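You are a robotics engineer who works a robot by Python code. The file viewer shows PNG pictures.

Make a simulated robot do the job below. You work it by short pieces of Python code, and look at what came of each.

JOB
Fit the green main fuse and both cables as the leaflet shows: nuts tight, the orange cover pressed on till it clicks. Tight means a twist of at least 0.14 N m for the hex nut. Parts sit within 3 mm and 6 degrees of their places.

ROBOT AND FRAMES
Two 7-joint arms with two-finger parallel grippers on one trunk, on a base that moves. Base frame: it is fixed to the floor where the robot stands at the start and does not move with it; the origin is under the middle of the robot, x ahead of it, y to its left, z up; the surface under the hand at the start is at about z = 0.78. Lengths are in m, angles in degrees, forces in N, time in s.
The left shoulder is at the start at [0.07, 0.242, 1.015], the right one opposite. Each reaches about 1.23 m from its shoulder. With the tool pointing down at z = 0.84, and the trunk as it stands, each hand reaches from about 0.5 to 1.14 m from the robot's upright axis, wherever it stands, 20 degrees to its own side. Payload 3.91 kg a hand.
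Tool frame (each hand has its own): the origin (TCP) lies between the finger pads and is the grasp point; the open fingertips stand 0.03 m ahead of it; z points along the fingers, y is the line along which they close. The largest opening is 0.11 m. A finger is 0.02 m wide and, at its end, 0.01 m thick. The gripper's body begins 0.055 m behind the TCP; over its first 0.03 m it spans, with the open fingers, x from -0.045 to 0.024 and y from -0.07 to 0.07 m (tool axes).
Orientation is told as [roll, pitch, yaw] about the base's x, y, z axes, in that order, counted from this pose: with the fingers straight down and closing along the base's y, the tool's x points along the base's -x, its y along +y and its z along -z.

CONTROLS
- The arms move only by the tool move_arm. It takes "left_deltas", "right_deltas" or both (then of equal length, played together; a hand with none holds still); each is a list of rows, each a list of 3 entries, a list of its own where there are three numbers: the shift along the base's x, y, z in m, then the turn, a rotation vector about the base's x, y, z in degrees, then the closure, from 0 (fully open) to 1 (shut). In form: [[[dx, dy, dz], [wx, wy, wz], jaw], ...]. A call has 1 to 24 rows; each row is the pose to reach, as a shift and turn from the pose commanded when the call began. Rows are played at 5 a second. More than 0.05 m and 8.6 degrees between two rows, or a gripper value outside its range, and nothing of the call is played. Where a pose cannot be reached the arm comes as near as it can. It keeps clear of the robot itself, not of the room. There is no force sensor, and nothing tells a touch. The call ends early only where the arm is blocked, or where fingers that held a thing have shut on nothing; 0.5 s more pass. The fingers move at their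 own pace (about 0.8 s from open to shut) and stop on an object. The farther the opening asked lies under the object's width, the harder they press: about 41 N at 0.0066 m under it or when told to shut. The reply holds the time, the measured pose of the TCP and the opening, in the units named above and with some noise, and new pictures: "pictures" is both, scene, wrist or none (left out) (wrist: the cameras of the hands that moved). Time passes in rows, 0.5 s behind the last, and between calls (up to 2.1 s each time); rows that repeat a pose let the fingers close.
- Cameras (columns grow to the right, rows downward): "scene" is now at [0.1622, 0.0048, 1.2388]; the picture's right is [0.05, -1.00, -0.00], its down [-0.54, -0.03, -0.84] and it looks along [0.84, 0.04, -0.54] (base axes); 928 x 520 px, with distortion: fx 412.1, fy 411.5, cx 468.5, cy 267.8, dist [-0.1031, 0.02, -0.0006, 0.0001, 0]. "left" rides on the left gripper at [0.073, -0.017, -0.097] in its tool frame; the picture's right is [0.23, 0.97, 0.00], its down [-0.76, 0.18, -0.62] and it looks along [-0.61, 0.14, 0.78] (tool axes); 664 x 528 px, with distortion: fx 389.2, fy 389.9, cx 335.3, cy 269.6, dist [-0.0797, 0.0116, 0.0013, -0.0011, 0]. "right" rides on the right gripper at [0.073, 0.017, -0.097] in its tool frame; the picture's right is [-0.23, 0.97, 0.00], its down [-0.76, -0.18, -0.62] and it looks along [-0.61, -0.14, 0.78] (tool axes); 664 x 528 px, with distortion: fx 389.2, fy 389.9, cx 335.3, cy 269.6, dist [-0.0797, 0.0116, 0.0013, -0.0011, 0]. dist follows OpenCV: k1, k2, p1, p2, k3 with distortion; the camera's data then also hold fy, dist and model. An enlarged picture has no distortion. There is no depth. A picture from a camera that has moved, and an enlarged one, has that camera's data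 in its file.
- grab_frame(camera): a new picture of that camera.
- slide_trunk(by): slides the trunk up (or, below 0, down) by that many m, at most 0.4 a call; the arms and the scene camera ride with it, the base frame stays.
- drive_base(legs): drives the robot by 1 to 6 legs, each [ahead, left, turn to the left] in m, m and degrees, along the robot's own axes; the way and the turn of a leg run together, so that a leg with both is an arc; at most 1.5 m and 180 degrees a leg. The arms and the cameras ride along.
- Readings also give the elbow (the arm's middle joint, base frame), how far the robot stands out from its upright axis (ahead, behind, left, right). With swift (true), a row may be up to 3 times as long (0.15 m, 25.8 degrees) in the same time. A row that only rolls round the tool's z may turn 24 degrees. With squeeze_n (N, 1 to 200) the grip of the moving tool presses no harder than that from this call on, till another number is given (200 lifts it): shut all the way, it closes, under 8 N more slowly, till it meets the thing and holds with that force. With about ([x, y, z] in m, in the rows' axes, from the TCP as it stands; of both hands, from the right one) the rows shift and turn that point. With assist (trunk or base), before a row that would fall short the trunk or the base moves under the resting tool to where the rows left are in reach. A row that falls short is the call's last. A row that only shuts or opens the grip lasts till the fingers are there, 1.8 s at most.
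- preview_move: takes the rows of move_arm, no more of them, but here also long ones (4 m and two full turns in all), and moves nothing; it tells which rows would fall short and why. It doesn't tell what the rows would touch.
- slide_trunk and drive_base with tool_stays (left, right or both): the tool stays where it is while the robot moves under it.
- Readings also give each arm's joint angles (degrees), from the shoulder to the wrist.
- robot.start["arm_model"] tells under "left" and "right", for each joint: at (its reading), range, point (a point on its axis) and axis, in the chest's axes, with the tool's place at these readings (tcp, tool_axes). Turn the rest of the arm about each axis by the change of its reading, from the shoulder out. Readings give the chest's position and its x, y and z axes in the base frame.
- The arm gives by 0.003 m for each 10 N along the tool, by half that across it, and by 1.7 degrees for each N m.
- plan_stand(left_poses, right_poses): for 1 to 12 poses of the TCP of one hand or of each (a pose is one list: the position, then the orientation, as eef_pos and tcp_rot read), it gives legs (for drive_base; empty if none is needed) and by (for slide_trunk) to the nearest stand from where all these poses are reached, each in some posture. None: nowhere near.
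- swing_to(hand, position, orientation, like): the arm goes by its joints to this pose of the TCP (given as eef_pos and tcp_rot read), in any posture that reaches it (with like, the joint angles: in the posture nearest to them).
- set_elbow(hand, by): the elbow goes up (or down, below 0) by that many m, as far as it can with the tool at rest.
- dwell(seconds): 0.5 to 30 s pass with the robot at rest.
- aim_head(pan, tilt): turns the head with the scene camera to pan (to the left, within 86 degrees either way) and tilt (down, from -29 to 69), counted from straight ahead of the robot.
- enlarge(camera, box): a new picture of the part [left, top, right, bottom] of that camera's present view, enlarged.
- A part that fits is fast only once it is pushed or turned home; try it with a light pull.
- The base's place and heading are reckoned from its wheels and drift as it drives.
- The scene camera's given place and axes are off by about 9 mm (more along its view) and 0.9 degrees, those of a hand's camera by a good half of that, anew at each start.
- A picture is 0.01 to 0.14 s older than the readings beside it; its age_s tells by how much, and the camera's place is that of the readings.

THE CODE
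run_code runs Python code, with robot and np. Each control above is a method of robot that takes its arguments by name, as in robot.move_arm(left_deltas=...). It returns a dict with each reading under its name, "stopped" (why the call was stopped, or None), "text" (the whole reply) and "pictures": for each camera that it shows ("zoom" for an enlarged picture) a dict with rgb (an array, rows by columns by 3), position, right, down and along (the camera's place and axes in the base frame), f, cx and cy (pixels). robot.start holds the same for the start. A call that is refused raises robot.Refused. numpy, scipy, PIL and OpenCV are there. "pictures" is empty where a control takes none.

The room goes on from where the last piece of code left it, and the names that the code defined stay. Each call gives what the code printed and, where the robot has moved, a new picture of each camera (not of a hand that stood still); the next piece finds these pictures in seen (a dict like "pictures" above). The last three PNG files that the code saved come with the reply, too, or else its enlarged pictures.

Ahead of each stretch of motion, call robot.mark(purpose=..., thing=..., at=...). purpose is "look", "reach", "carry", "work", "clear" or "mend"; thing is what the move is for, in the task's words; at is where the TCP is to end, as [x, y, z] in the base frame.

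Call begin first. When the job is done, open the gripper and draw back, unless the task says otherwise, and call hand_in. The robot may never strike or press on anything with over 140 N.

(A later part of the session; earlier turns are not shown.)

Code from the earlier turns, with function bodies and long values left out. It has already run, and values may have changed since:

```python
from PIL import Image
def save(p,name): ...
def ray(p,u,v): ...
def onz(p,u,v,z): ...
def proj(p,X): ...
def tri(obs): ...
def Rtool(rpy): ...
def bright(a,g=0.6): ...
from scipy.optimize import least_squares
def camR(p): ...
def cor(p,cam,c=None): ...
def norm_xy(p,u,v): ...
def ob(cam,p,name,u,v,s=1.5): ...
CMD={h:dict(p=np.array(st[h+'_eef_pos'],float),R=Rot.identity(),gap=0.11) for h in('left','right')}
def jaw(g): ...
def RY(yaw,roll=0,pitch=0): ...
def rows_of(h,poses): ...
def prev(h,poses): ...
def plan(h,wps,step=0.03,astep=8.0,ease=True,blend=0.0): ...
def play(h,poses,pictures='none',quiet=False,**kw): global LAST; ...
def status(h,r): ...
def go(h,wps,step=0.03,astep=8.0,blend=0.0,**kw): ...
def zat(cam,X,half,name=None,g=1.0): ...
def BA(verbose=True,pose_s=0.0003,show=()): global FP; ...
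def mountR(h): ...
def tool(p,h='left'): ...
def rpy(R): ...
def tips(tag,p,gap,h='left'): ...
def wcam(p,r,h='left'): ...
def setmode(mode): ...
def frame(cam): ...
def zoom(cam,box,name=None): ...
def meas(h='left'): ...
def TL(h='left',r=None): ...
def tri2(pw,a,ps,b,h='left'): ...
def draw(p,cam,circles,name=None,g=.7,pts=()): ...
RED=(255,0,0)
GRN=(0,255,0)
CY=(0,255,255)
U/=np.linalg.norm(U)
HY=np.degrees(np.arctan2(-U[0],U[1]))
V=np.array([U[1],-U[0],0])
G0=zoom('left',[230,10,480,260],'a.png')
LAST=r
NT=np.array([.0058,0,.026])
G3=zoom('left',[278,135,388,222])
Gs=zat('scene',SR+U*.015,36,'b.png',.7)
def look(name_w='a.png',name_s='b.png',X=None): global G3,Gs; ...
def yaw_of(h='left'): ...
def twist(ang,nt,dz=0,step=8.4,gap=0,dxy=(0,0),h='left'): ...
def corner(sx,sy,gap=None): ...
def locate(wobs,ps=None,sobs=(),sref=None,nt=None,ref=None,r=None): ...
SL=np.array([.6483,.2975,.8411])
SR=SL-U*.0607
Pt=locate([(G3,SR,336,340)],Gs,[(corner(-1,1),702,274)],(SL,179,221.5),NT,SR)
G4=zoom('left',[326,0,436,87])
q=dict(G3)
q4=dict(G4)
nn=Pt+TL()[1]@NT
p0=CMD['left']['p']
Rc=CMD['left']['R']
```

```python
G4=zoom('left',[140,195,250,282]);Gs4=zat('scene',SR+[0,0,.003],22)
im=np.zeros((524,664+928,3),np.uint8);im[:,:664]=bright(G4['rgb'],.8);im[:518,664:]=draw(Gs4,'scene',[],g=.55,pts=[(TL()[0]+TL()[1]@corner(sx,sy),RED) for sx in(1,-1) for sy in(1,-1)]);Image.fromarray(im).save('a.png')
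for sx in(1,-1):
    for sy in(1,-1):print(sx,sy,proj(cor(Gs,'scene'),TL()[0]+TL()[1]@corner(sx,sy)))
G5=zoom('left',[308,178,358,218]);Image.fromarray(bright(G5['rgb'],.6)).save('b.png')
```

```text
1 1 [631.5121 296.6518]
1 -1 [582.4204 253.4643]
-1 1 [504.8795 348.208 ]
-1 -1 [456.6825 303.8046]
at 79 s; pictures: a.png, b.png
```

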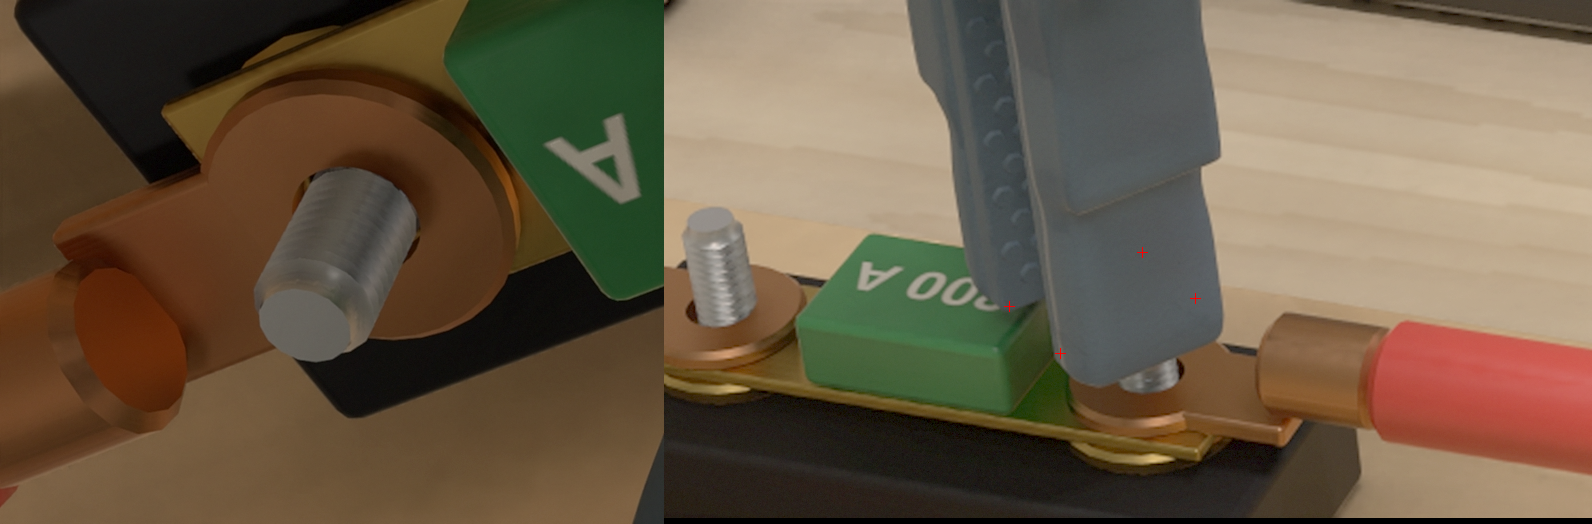

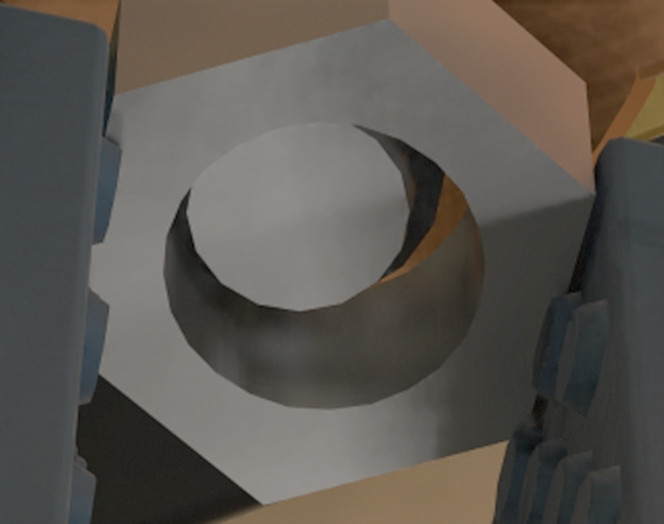

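```python
NT=np.array([.0060,0,.0263])
print('NT px',proj(cor(G3,'left'),TL()[0]+TL()[1]@NT))
Pt=locate([(G3,SR,316,358),(G4,SL,305,325)],Gs,[(corner(-1,-1),452,309)],(SL,175.5,219.5),NT,SR)
Pt=locate([(G3,SR,316,358),(G4,SL,305,325)],None,[],None,NT,SR)
```

```text
NT px [332.5179 384.4229]
true-reading mm [-0.7 -0.2 -0.5] true-cmd [-0.8 -2.2  1.1] res [-0.1 -0.1  0.6 -0.2  0.6  0.4]
point-ref mm [-0.44 -0.92  2.98] in tool [ 0.07  1.02 -2.97]
true-reading mm [-0.8 -0.2 -0.6] true-cmd [-0.8 -2.2  0.9] res [-0.1 -0.   0.1  0. ]
point-ref mm [-0.49 -0.9   2.85] in tool [ 0.01  1.03 -2.85]
at 79 s; pictures: none, as the robot has not moved
```

```python
c=CMD['left'];p0=c['p'].copy();Rc=c['R']
r=play('left',[(p0+[.0003,.0006,0],Rc,.022)])
look()
```

```text
t 79.8 pos [0.6503, 0.2396, 0.8709] rot [0.2, -0.2, 150.3] gap 0.0222 err mm [-0.6 -2.5  1.6] deg [-0.08  0.27 -0.3 ] q [86.8, 71.0, -81.4, 118.7, 91.6, -95.3, -162.0]
at 80 s; pictures: scene, left, a.png, b.png
```

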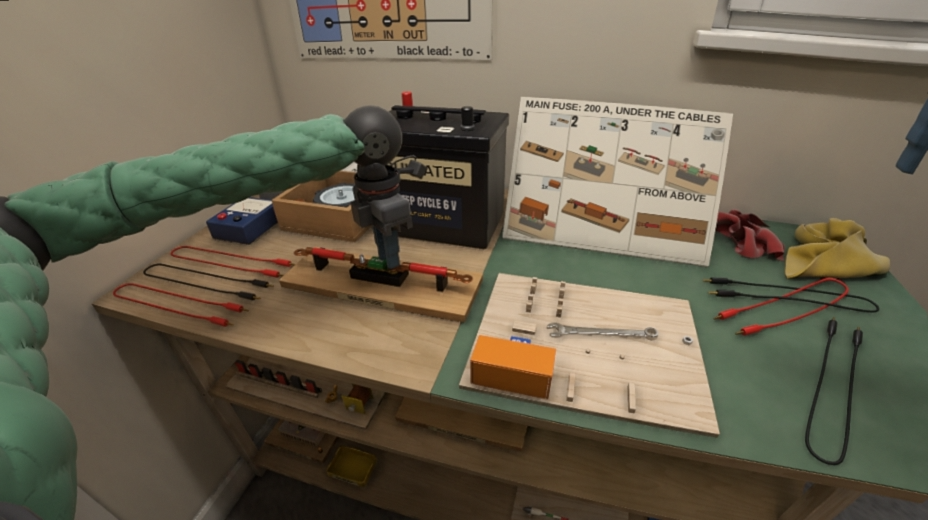

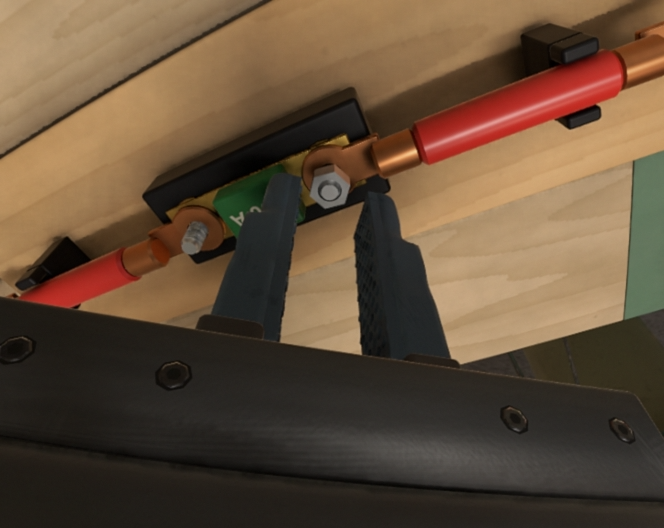

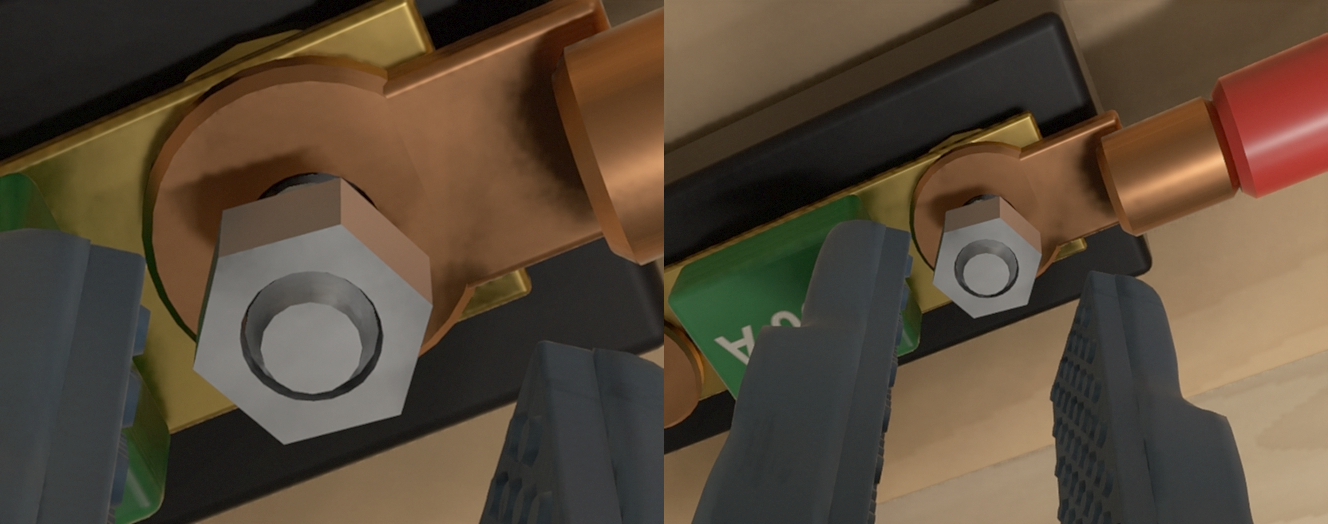

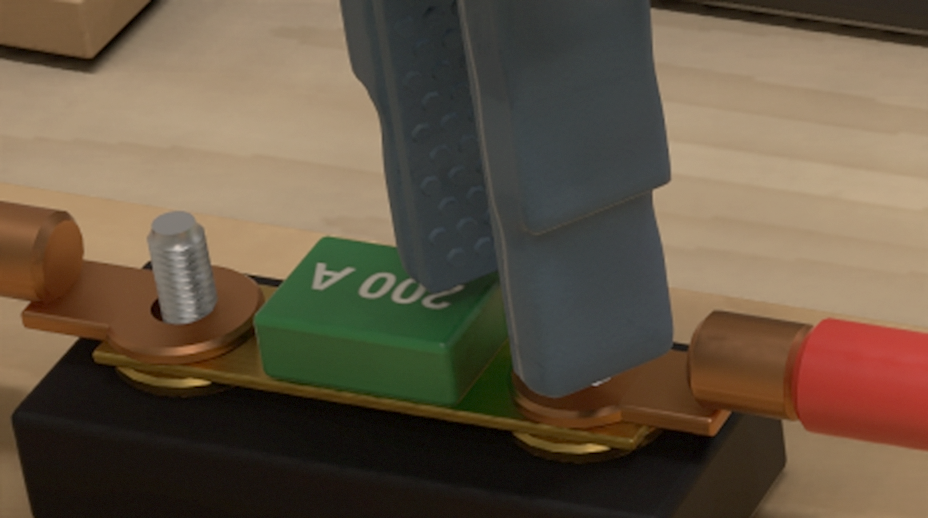

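```python
def roll(ang,dz=0,gap=None,step=23,dxy=(0,0),h='left',start=None):
    c=CMD[h] if start is None else dict(p=start[0],R=start[1],gap=start[2]);n=int(np.ceil(abs(ang)/step));g=c['gap'] if gap is None else gap
    return [(c['p']+np.array([dxy[0],dxy[1],dz])*i/n,RY(ang*i/n)*c['R'],g) for i in range(1,n+1)]
c=CMD['left'];pc=np.array([SR[0]+.0009,SR[1]+.002,c['p'][2]+.001])
first=(pc,RY(8)*c['R'],.019)
poses=[first]+roll(292,start=first)
try:
    r=play('left',poses)
except robot.Refused as e: print('refused',e)
look()
```

```text
t 83.1 pos [0.6547, 0.2355, 0.8741] rot [-0.1, -0.3, 90.5] gap 0.0194 err mm [-1.6 -3.7  3.8] deg [ 0.3 -0.1 -0.1] q [88.7, 70.5, -83.5, 118.3, 91.6, -94.6, 138.4]
at 83 s; pictures: scene, left, a.png, b.png
```

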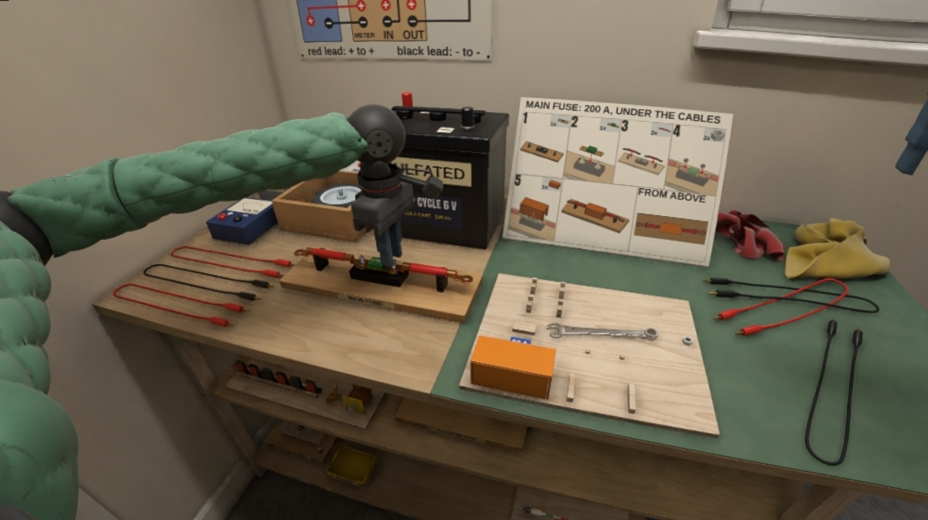

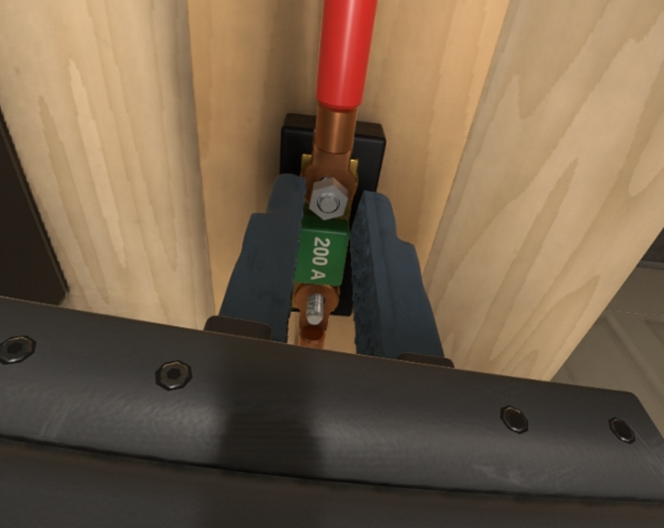

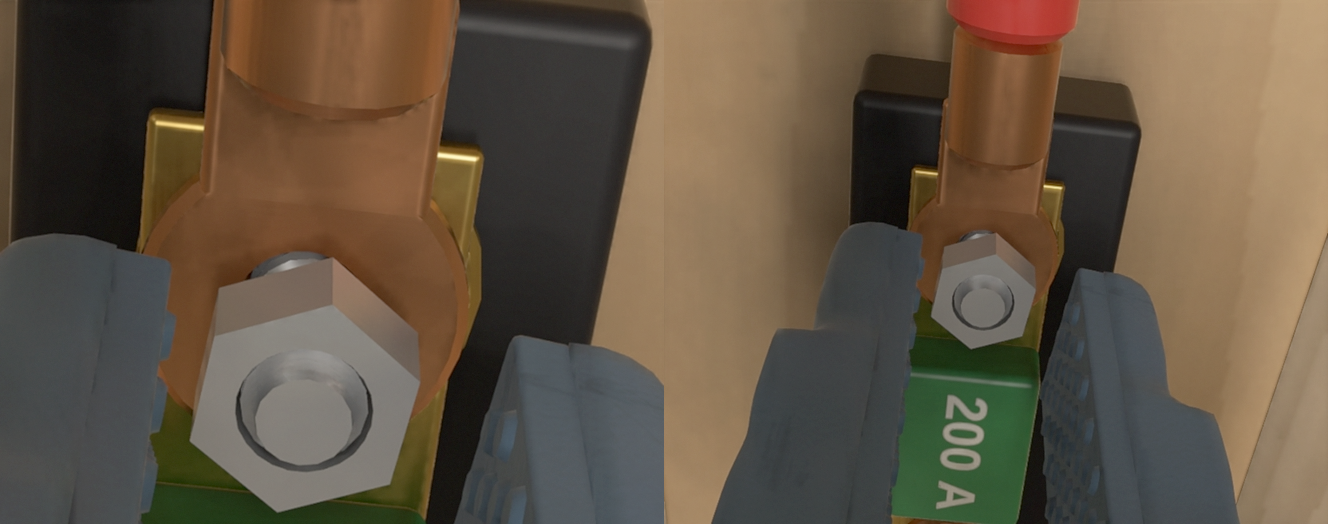

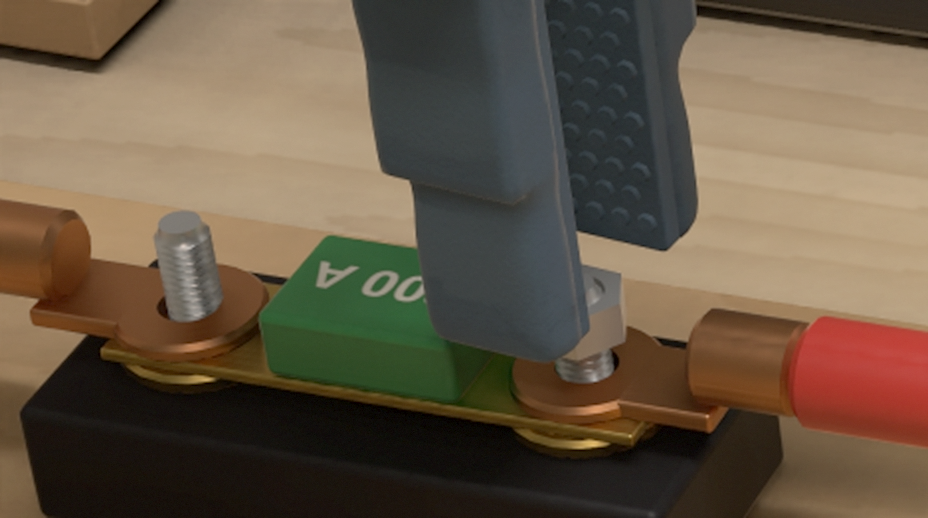

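```python
q4=dict(G4);q4['position']=G4['position']+np.array([-.7,-.2,-.5])/1000;q4=cor(q4,'left')
qs=cor(Gs,'scene');ds=np.array([181,219.5])-proj(qs,SL);print(ds)
for nm,a,b in(('A apex',(629,202),(328,287.5)),('SL',(305,325),(181,219.5)),('A foot',(549,143),(318,260))):
    X,e=tri([(q4,*a),(qs,*(np.array(b)-ds))]);print(nm,X,e[0])
P,R=TL()
for sx in(1,-1):
    for sy in(1,-1):print(sx,sy,proj(cor(Gs,'scene'),P+R@corner(sx,sy)))
Pt=locate([(G3,SR,303.5,420)],Gs,[(corner(1,-1),666,251)],(SL,181,219.5),np.array([0,0,.03]),SR)
q=dict(G3);q['position']=G3['position']+Pt-P
for z in(0,-.001,-.002):print(z,proj(cor(q,'left'),SR+[0,0,z]))
G6=zoom('left',[260,240,370,327]);q6=dict(G6);q6['position']=q['position'];draw(q6,'left',[(SL,.003,RED)],'a.png',pts=[(X,GRN)])
```

```text
[-0.8375 -0.2174]
A apex [0.6484 0.2745 0.8354] 0.0005532619980927598
SL [0.6483 0.2976 0.8411] 4.713115330763926e-05
A foot [0.6536 0.2787 0.8353] 0.0003567589032915637
1 1 [600.5181 324.2781]
1 -1 [677.737  243.4168]
-1 1 [477.6484 294.4936]
-1 -1 [556.8865 214.9552]
true-reading mm [ 0.   2.1 -1.8] true-cmd [-1.6 -1.7  2. ] res [-0.1  0.4 -0.4 -0.5]
point-ref mm [-0.62  0.5   1.24] in tool [-0.51  0.61 -1.24]
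0 [303.2965 420.7285]
-0.001 [303.5438 412.6669]
-0.002 [303.7885 404.692 ]
at 83 s; pictures: a.png
```

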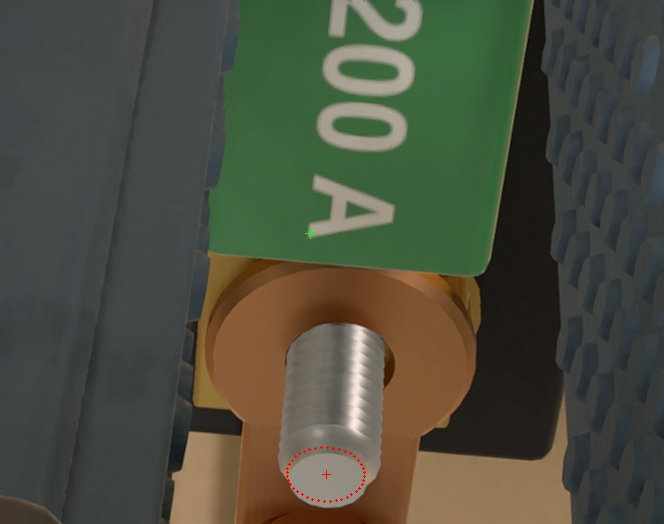

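```python
c=CMD['left'];p0=c['p'].copy();Rc=c['R'];p1=p0+[.0006,-.0005,-.0056]
r=play('left',[(p0+(p1-p0)*.6,Rc,.019),(p1,Rc,.019),(p1,Rc,0)]+roll(-60,gap=0,step=15,start=(p1,Rc,0)),squeeze_n=20)
look()
P,R=TL()
for sx in(1,-1):
    for sy in(1,-1):print(sx,sy,proj(cor(Gs,'scene'),P+R@corner(sx,sy)))
```

```text
t 85.7 pos [0.655, 0.2359, 0.8662] rot [0.2, 0.0, 30.6] gap 0.012 err mm [-1.9 -2.8  1.5] deg [ 0.17  0.1  -0.  ] q [89.0, 70.4, -84.5, 118.2, 91.4, -94.1, 78.3]
1 1 [535.84   363.3581]
1 -1 [637.1781 354.5834]
-1 1 [538.4353 283.1269]
-1 -1 [637.5819 274.7001]
at 86 s; pictures: scene, left, a.png, b.png
```

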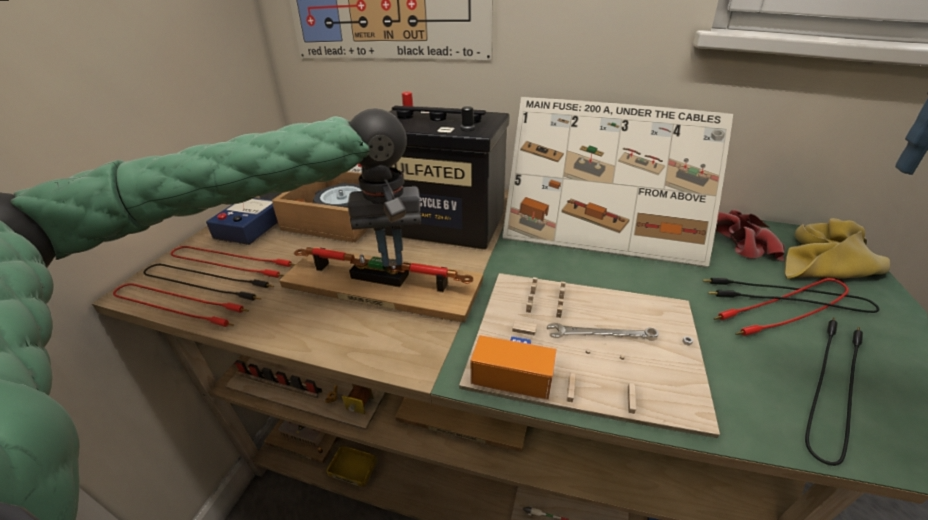

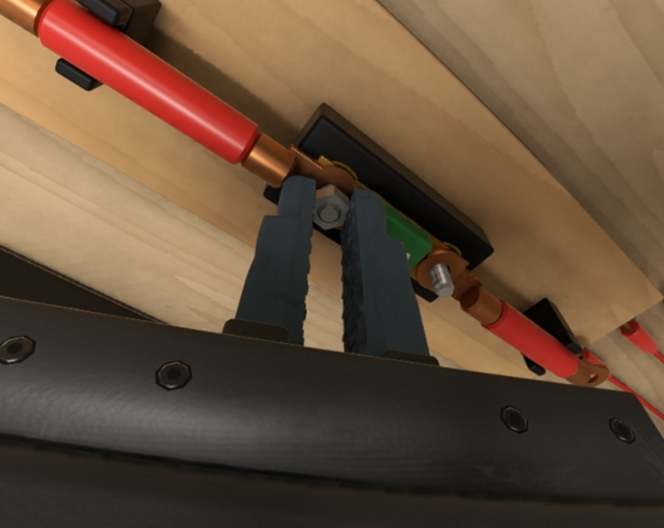

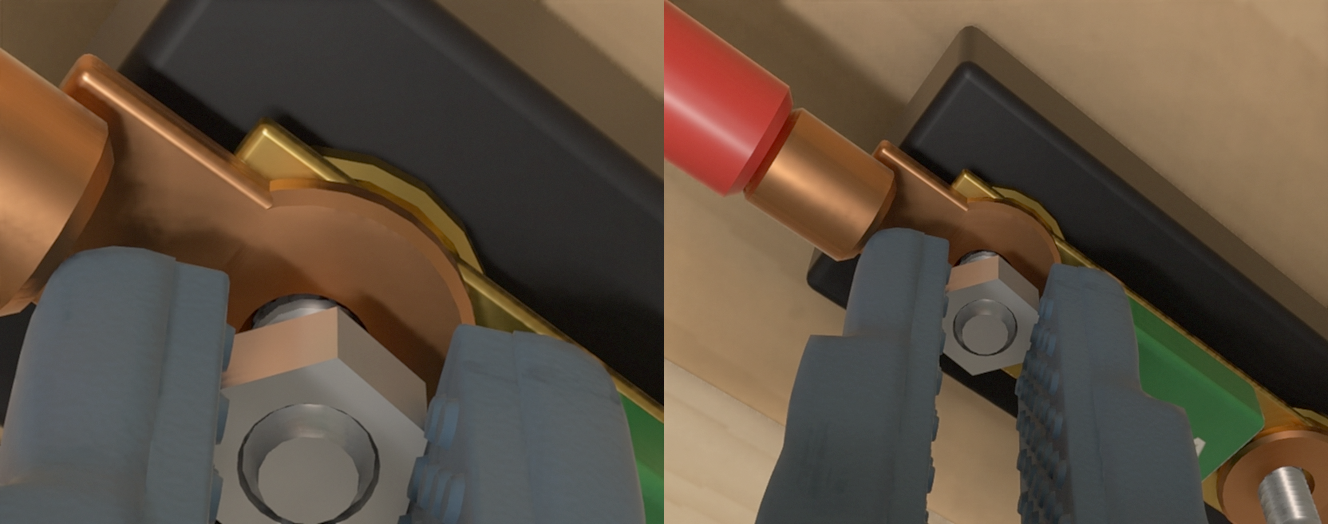

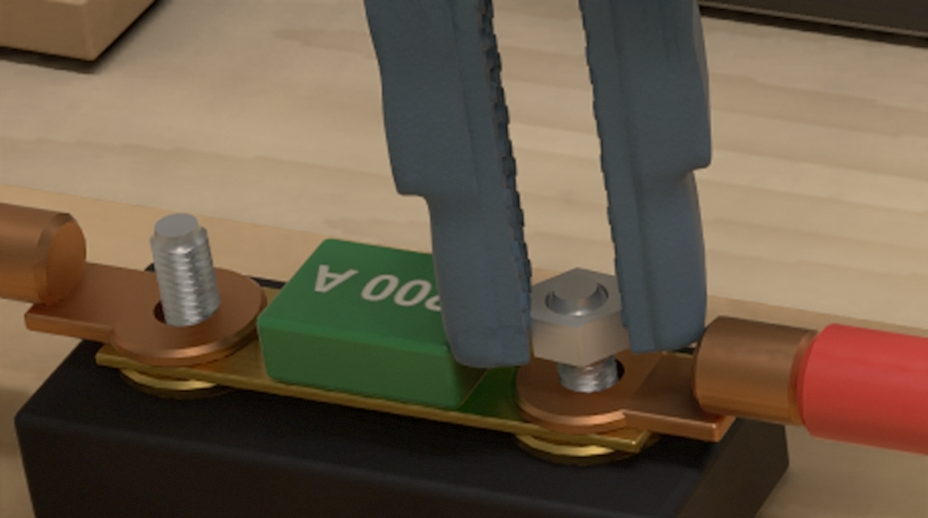

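```python
def nutview(name='a.png',u=329,v=213):
    p=zoom('left',[u-25,v-20,u+25,v+20]);Image.fromarray(bright(p['rgb'],.6)).save(name);return p
N=nutview()
Pt=locate([(G3,SR,308,480)],Gs,[(corner(1,1),530,363),(corner(1,-1),631,353)],(SL,179,221.5),np.array([0,0,.03]),SR)
q=dict(N);q['position']=N['position']+Pt-TL()[0]
for z in(0,-.001,-.002):print(z,proj(cor(q,'left'),SR+[0,0,z]))
```

```text
true-reading mm [ 0.8  1.7 -1. ] true-cmd [-1.1 -1.1  0.5] res [ 0.5  0.3 -0.5 -0.7 -0.3  0.5]
point-ref mm [ 0.39  0.48 -5.86] in tool [-0.58  0.19  5.86]
0 [333.9101 285.6237]
-0.001 [334.1774 266.577 ]
-0.002 [334.4416 247.7438]
at 86 s; pictures: a.png
```

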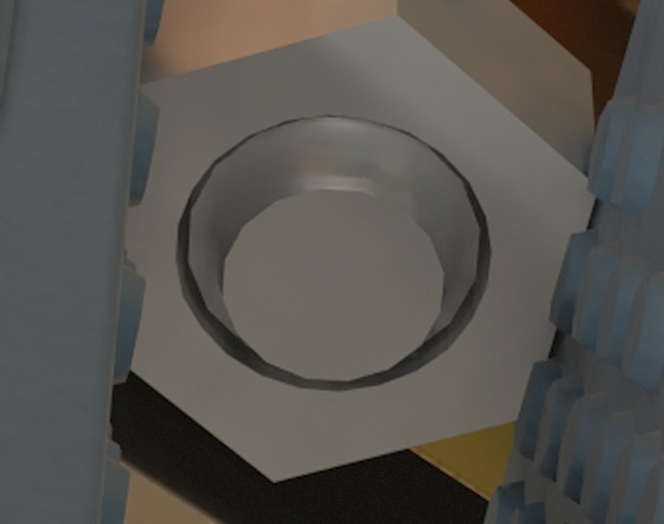

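```python
c=CMD['left'];p0=c['p'].copy();Rc=c['R'];p1=p0+[-.0003,-.0004,.0014]
r=play('left',[(p0,Rc,.017),(p1,Rc,.017),(p1,Rc,.017),(p1,Rc,0)],squeeze_n=20)
def look(name_w='a.png',name_s='b.png',X=None):
    global G3,Gs,Gw
    G3=zoom('left',[278,160,388,247]);Gw=zoom('left',[213,105,453,295])
    Image.fromarray(bright(np.hstack([G3['rgb'],Gw['rgb']]),.7)).save(name_w)
    Gs=zat('scene',SR+U*.03 if X is None else X,40,name_s,.7)
look()
```

```text
t 87.3 pos [0.656, 0.2349, 0.8668] rot [-0.2, -0.3, 30.4] gap 0.0121 err mm [-0.6 -3.4  0.7] deg [-0.02 -0.36 -0.2 ] q [88.9, 70.5, -84.3, 118.5, 91.2, -93.7, 78.2]
at 87 s; pictures: scene, a.png, b.png
```

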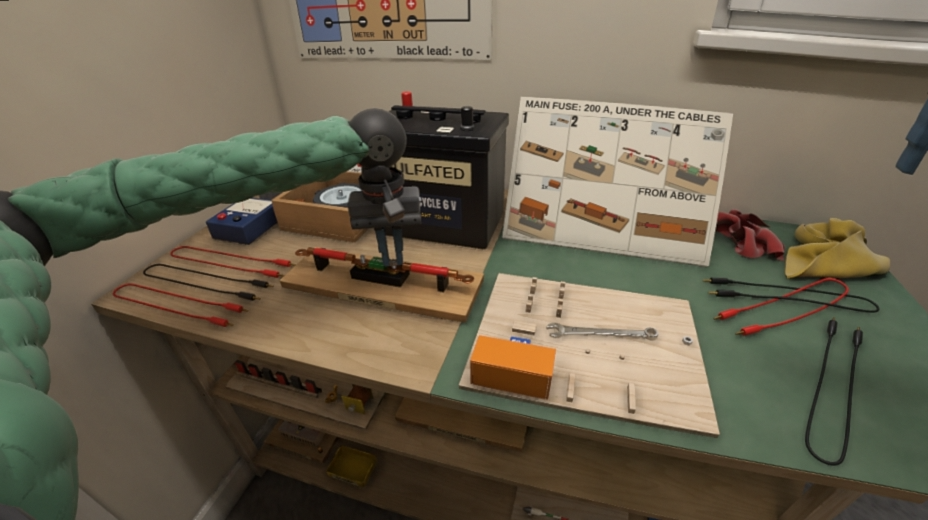

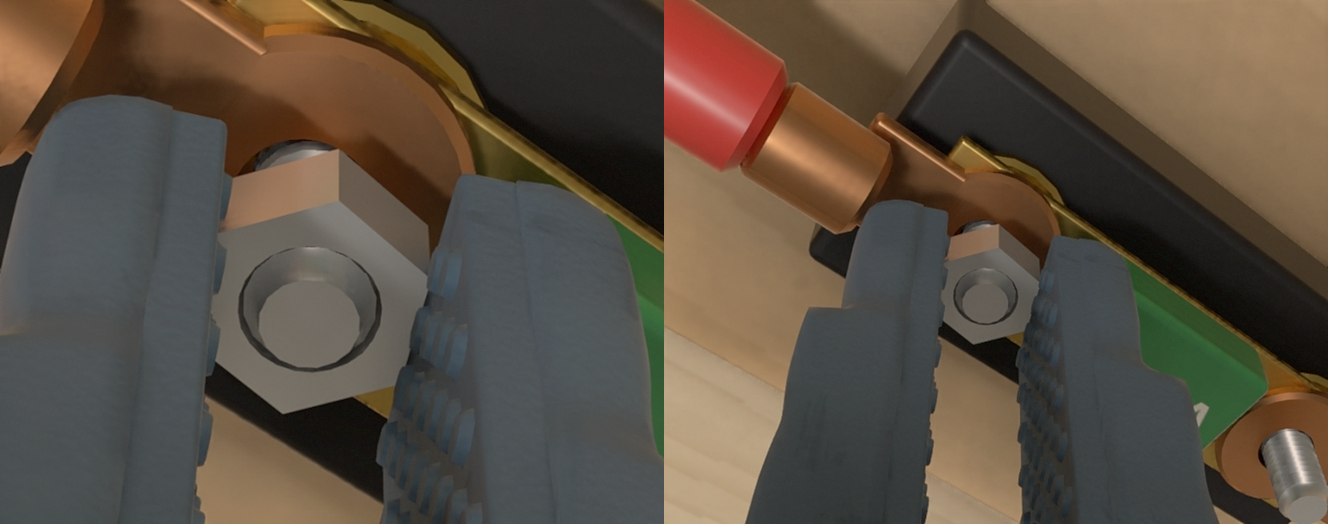

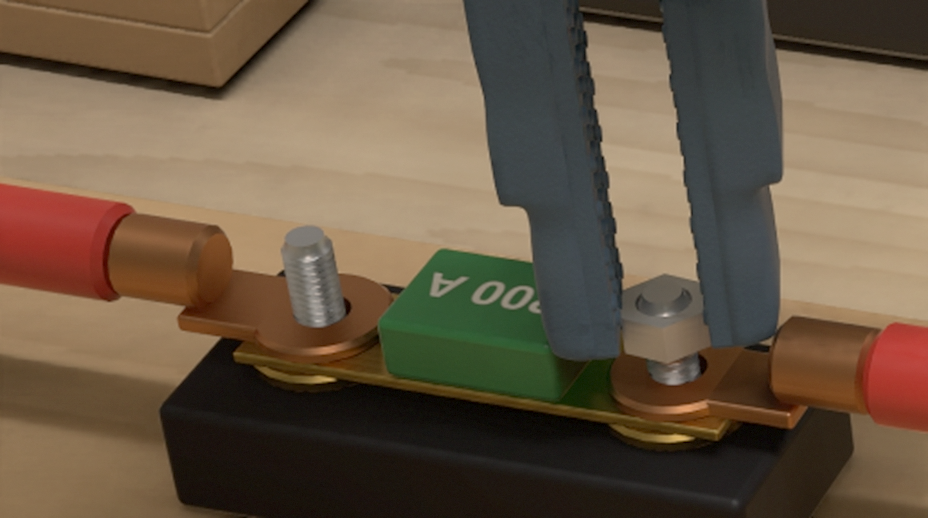

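```python
TIPT=np.array([0,0,.03])
Pt=locate([(G3,SR,309.5,324),(Gw,SL,1305-664,510)],Gs,[(corner(1,1),621,358),(corner(1,-1),710,348)],(SL,305,234),TIPT,SR)
print('tip z',Pt[2]-.03)
```

```text
true-reading mm [-0.3  2.7 -0.9] true-cmd [-0.9 -0.7 -0.2] res [ 0.3  0.7  0.9  0.6 -2.1 -1.5  0.3  0.2]
point-ref mm [ 0.48  0.41 -5.15] in tool [-0.59  0.12  5.16]
tip z 0.8359459740255408
at 87 s; pictures: none, as the robot has not moved
```

```python
r=play('left',roll(-240,gap=0,step=20,dxy=(-.0003,-.0003)))
TURN={'R':300}
look()
```

```text
t 90.2 pos [0.6552, 0.2358, 0.8666] rot [0.2, -0.4, 150.6] gap 0.012 err mm [-1.1 -2.2  0.5] deg [0.02 0.45 0.  ] q [87.0, 70.2, -82.2, 118.2, 91.3, -94.9, -161.5]
at 90 s; pictures: scene, left, a.png, b.png
```

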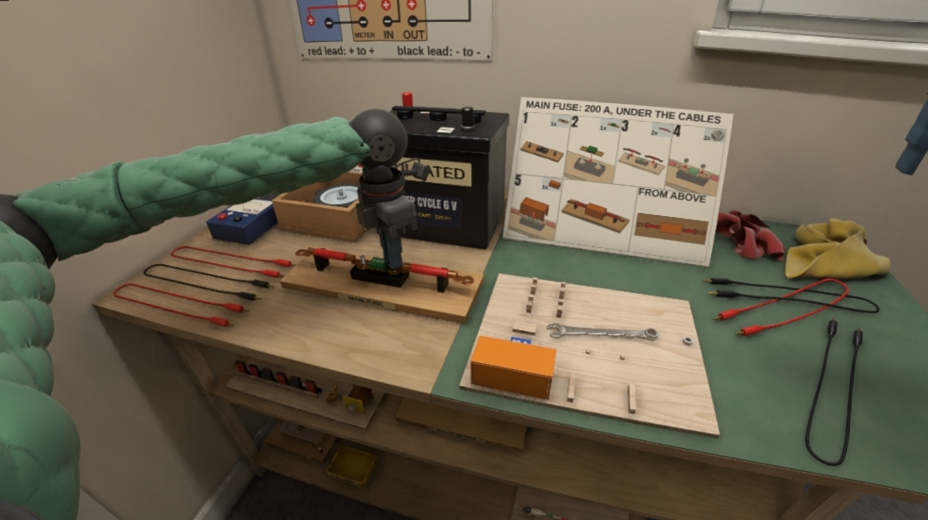

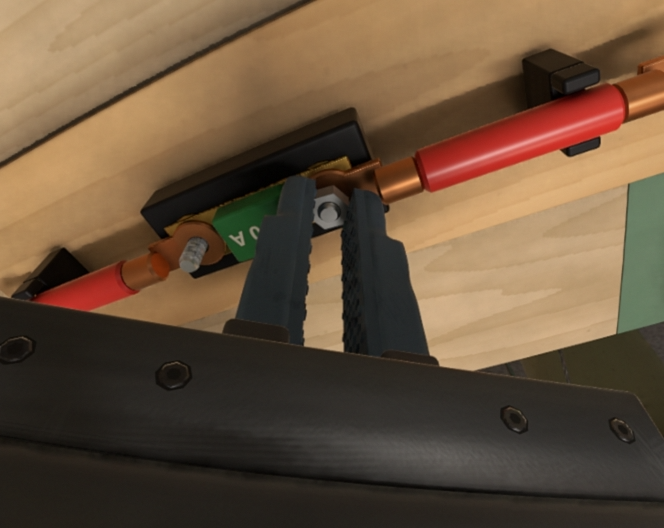

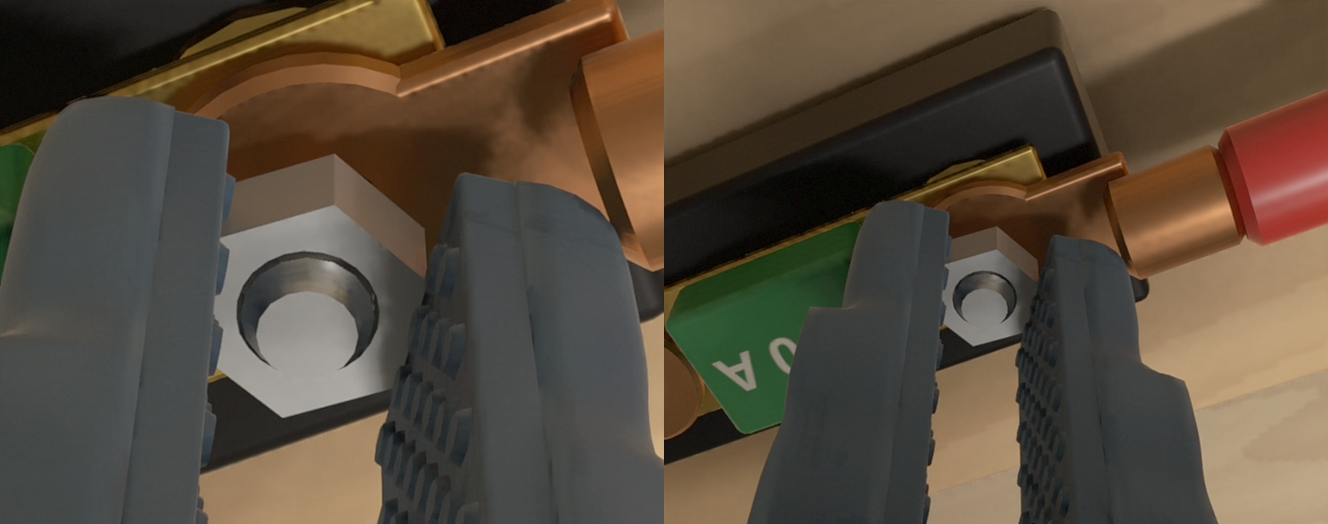

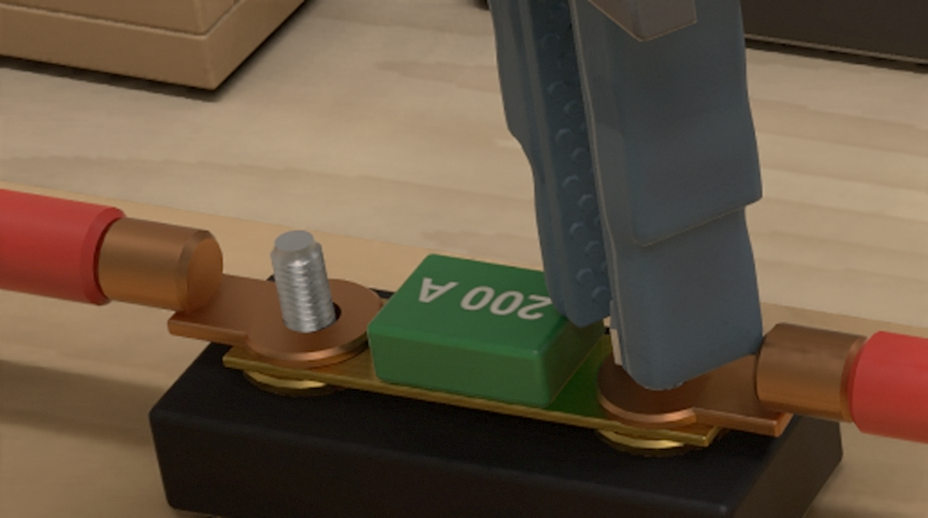

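```python
print('SL pred',proj(cor(Gs,'scene'),SL))
def back(ang,lift=.004,end_dz=0.,g=.0165,dxy=(0,0)):
    c=CMD['left'];p0=c['p'].copy();Rc=c['R'];up=(p0+[0,0,lift],Rc,g)
    ro=roll(ang,start=up,dxy=dxy);Re=ro[-1][1];pe=p0+[dxy[0],dxy[1],end_dz]
    return [(p0,Rc,g),up]+ro+[(pe,Re,g)]
r=play('left',back(300,lift=.0045,end_dz=-.0005))
look()
P,R=TL();print(proj(cor(Gs,'scene'),P+R@corner(1,-1)),proj(cor(Gs,'scene'),SL))
```

```text
SL pred [290.4252 235.6768]
t 94.4 pos [0.6552, 0.2355, 0.867] rot [0.2, 0.1, 90.6] gap 0.0164 err mm [-1.1 -2.5  1.4] deg [-0.1  0.2 -0. ] q [87.8, 70.3, -83.1, 118.3, 91.4, -94.4, 138.4]
[743.27   301.4922] [289.3259 237.7428]
at 94 s; pictures: scene, left, a.png, b.png
```

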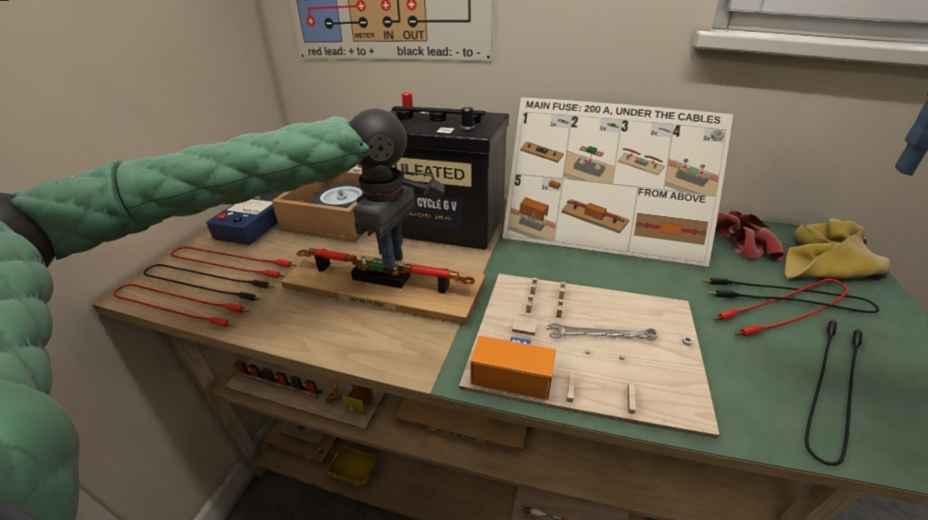

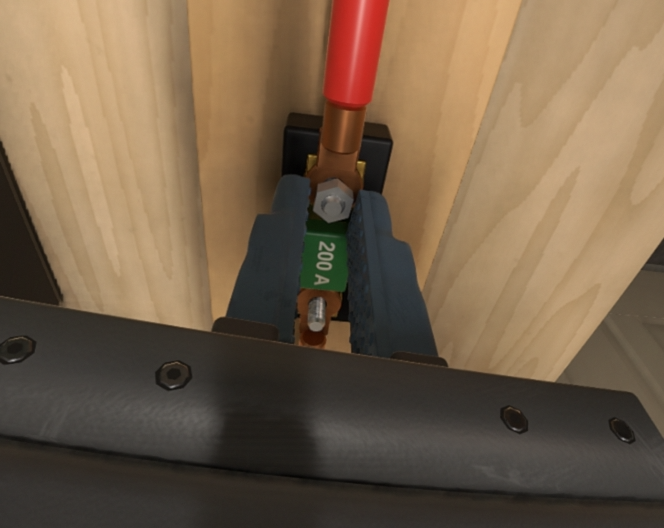

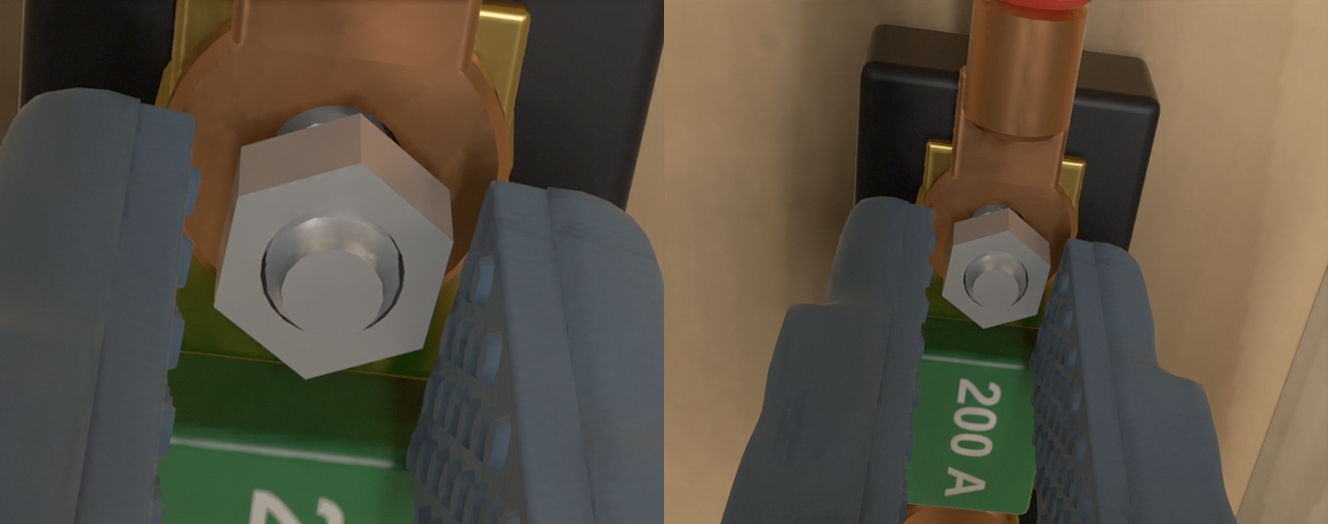

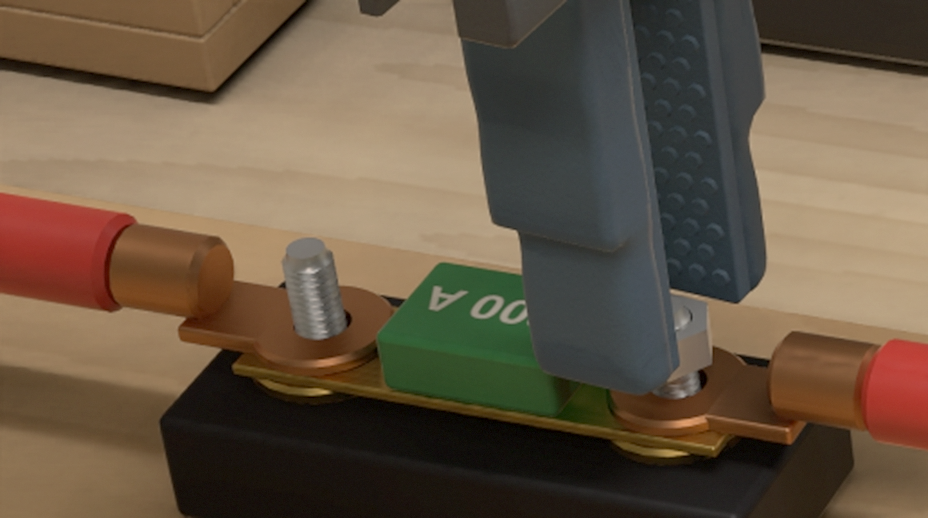

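```python
G6=zoom('left',[262,255,372,342]);G7=zoom('left',[285,95,395,182])
Image.fromarray(bright(np.hstack([G6['rgb'],G7['rgb']]),.7)).save('a.png')
Sb=zat('scene',SR+U*.03-[0,0,.02],105,'b.png',.8)
q=cor(G0,'left');e=onz(q,365,93,.7914)
dd=onz(q,305,335,.7975)-e;dd[2]=0;dd/=np.linalg.norm(dd)
for nm,u,v,z in(('barrel face centre',333,236,.7975),('barrel side L',286,237,.7975),('barrel side R',373,250,.7975),('red start',305,335,.7975),('eye edge',445,90,.790)):
    X=onz(q,u,v,z)-e;print(nm,round(X@dd*1000,1),round(np.cross(dd,X)[2]*1000,1))
P,R=TL();q=cor(G3,'left')
def ontool(q,u,v,ax,val):
    P,R=TL();o,d=ray(q,u,v);o=R.T@(o-P);d=R.T@d;return (o+d*(val-o[ax])/d[ax])*1000
for u,v in((194,115),(140,102),(85,88),(40,93),(12,120),(0,150),(494,181),(549,190),(600,198),(640,222),(660,265)):print((u,v),ontool(q,u,v,0,.0097).round(1))
```

```text
barrel face centre 17.9 0.2
barrel side L 19.7 -6.5
barrel side R 18.5 6.5
red start 33.8 0.0
eye edge -2.8 11.0
(194, 115) [ 9.7 -9.1 30.2]
(140, 102) [  9.7 -12.3  30.4]
(85, 88) [  9.7 -15.6  30.7]
(40, 93) [  9.7 -18.   28.8]
(12, 120) [  9.7 -19.2  24.8]
(0, 150) [  9.7 -19.4  21.1]
(494, 181) [ 9.7  9.  29.9]
(549, 190) [ 9.7 12.4 30.3]
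(600, 198) [ 9.7 15.6 30.7]
(640, 222) [ 9.7 17.9 28.6]
(660, 265) [ 9.7 18.6 23.8]
at 94 s; pictures: a.png, b.png
```

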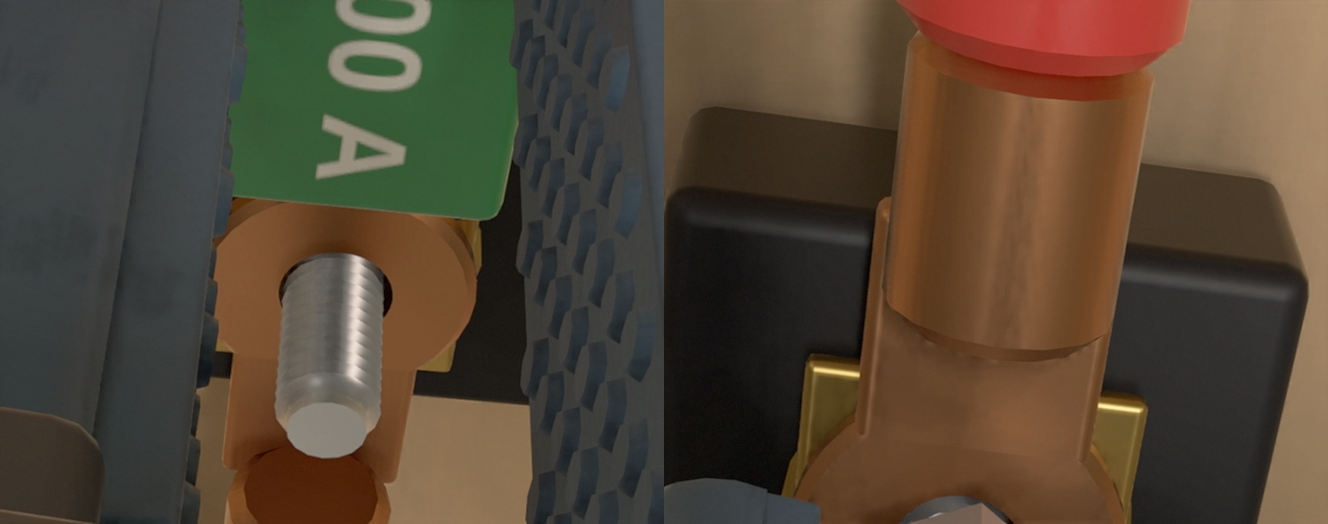

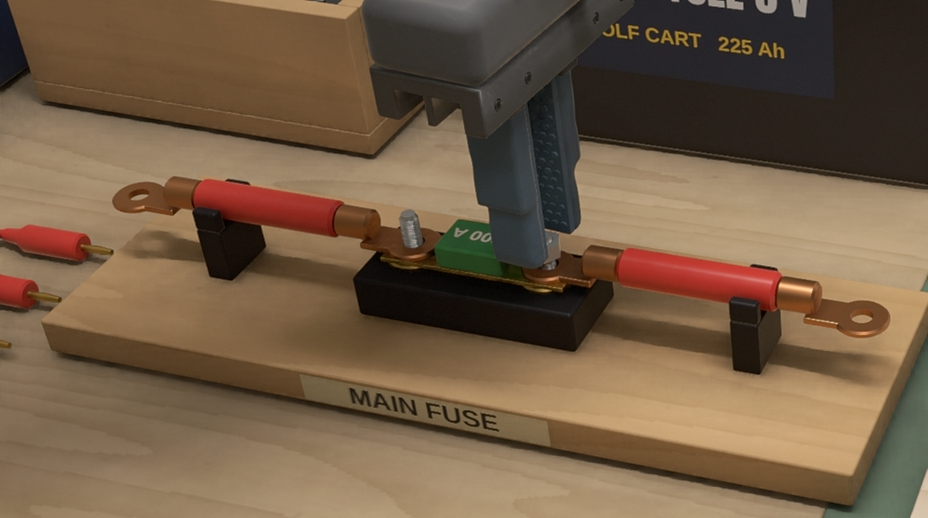

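```python
qs=cor(Gs,'scene');SL=onz(qs,306+.8,246+.2,.8411)
def holder_yaw(p1,a,p2,b):
    x=onz(cor(p1,'left'),*a,.8411);y=onz(cor(p2,'left'),*b,.8411);d=y-x;return np.degrees(np.arctan2(-d[0],d[1])),np.linalg.norm(d)
print(SL,holder_yaw(G3,(332,292),G6,(327,430)))
q=cor(Sb,'scene');a=onz(q,206,211,.8347);b=onz(q,743,301,.8347);print(np.degrees(np.arctan2(-(a-b)[0],(a-b)[1])))
def setH(sl,hy):
    global SL,SR,U,V,HY
    HY=hy;U=np.array([-np.sin(np.radians(hy)),np.cos(np.radians(hy)),0]);V=np.array([U[1],-U[0],0]);SL=np.array(sl);SR=SL-U*.0607
setH(SL,holder_yaw(G3,(332,292),G6,(327,430))[0])
Pt=locate([(G3,SR,332,292),(G6,SL,327,430)],Gs,[(corner(1,-1),739,304)],(SL,306,246),TIPT,SR);print(Pt[2]-.03)
```

```text
[0.6473 0.2936 0.8411] (np.float64(6.374738097854983), np.float64(0.061410867592906405))
6.381976918794791
true-reading mm [-0.4  0.5 -0.6] true-cmd [-1.4 -2.   0.8] res [ 0.   1.   0.4 -1.7  0.   0.9]
point-ref mm [ 0.69  2.68 -4.66] in tool [-2.68 -0.74  4.65]
0.8364421467748263
at 94 s; pictures: none, as the robot has not moved
```

```python
c=CMD['left'];p0=c['p'].copy();Rc=c['R'];p1=p0+[-.0007,-.0028,.0006]
r=play('left',[(p1,Rc,.0165),(p1,Rc,.0165),(p1,Rc,0)],squeeze_n=20)
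Gc=zoom('left',[278,160,388,247],'c.png')
assert .011<r['left_finger_gap']<.0135
r=play('left',roll(-200,gap=0,step=20));TURN['R']+=200
look()
P,R=TL();print(proj(cor(Gs,'scene'),P+R@corner(-1,1)),proj(cor(Gs,'scene'),SL))
```

```text
t 95.3 pos [0.6532, 0.2328, 0.8685] rot [0.2, 0.1, 90.4] gap 0.0123 err mm [-2.4 -2.4  2.3] deg [-0.1  0.2 -0.2] q [87.8, 70.2, -83.1, 118.4, 91.5, -94.4, 138.6]
t 97.8 pos [0.6534, 0.2339, 0.8674] rot [0.1, -0.1, -109.6] gap 0.0123 err mm [-2.2 -1.3  1.2] deg [-0.13 -0.06 -0.2 ] q [87.4, 70.3, -82.6, 118.6, 91.4, -94.3, -61.3]
[725.1859 316.2767] [293.8915 232.6539]
at 98 s; pictures: scene, left, c.png, a.png, b.png
```

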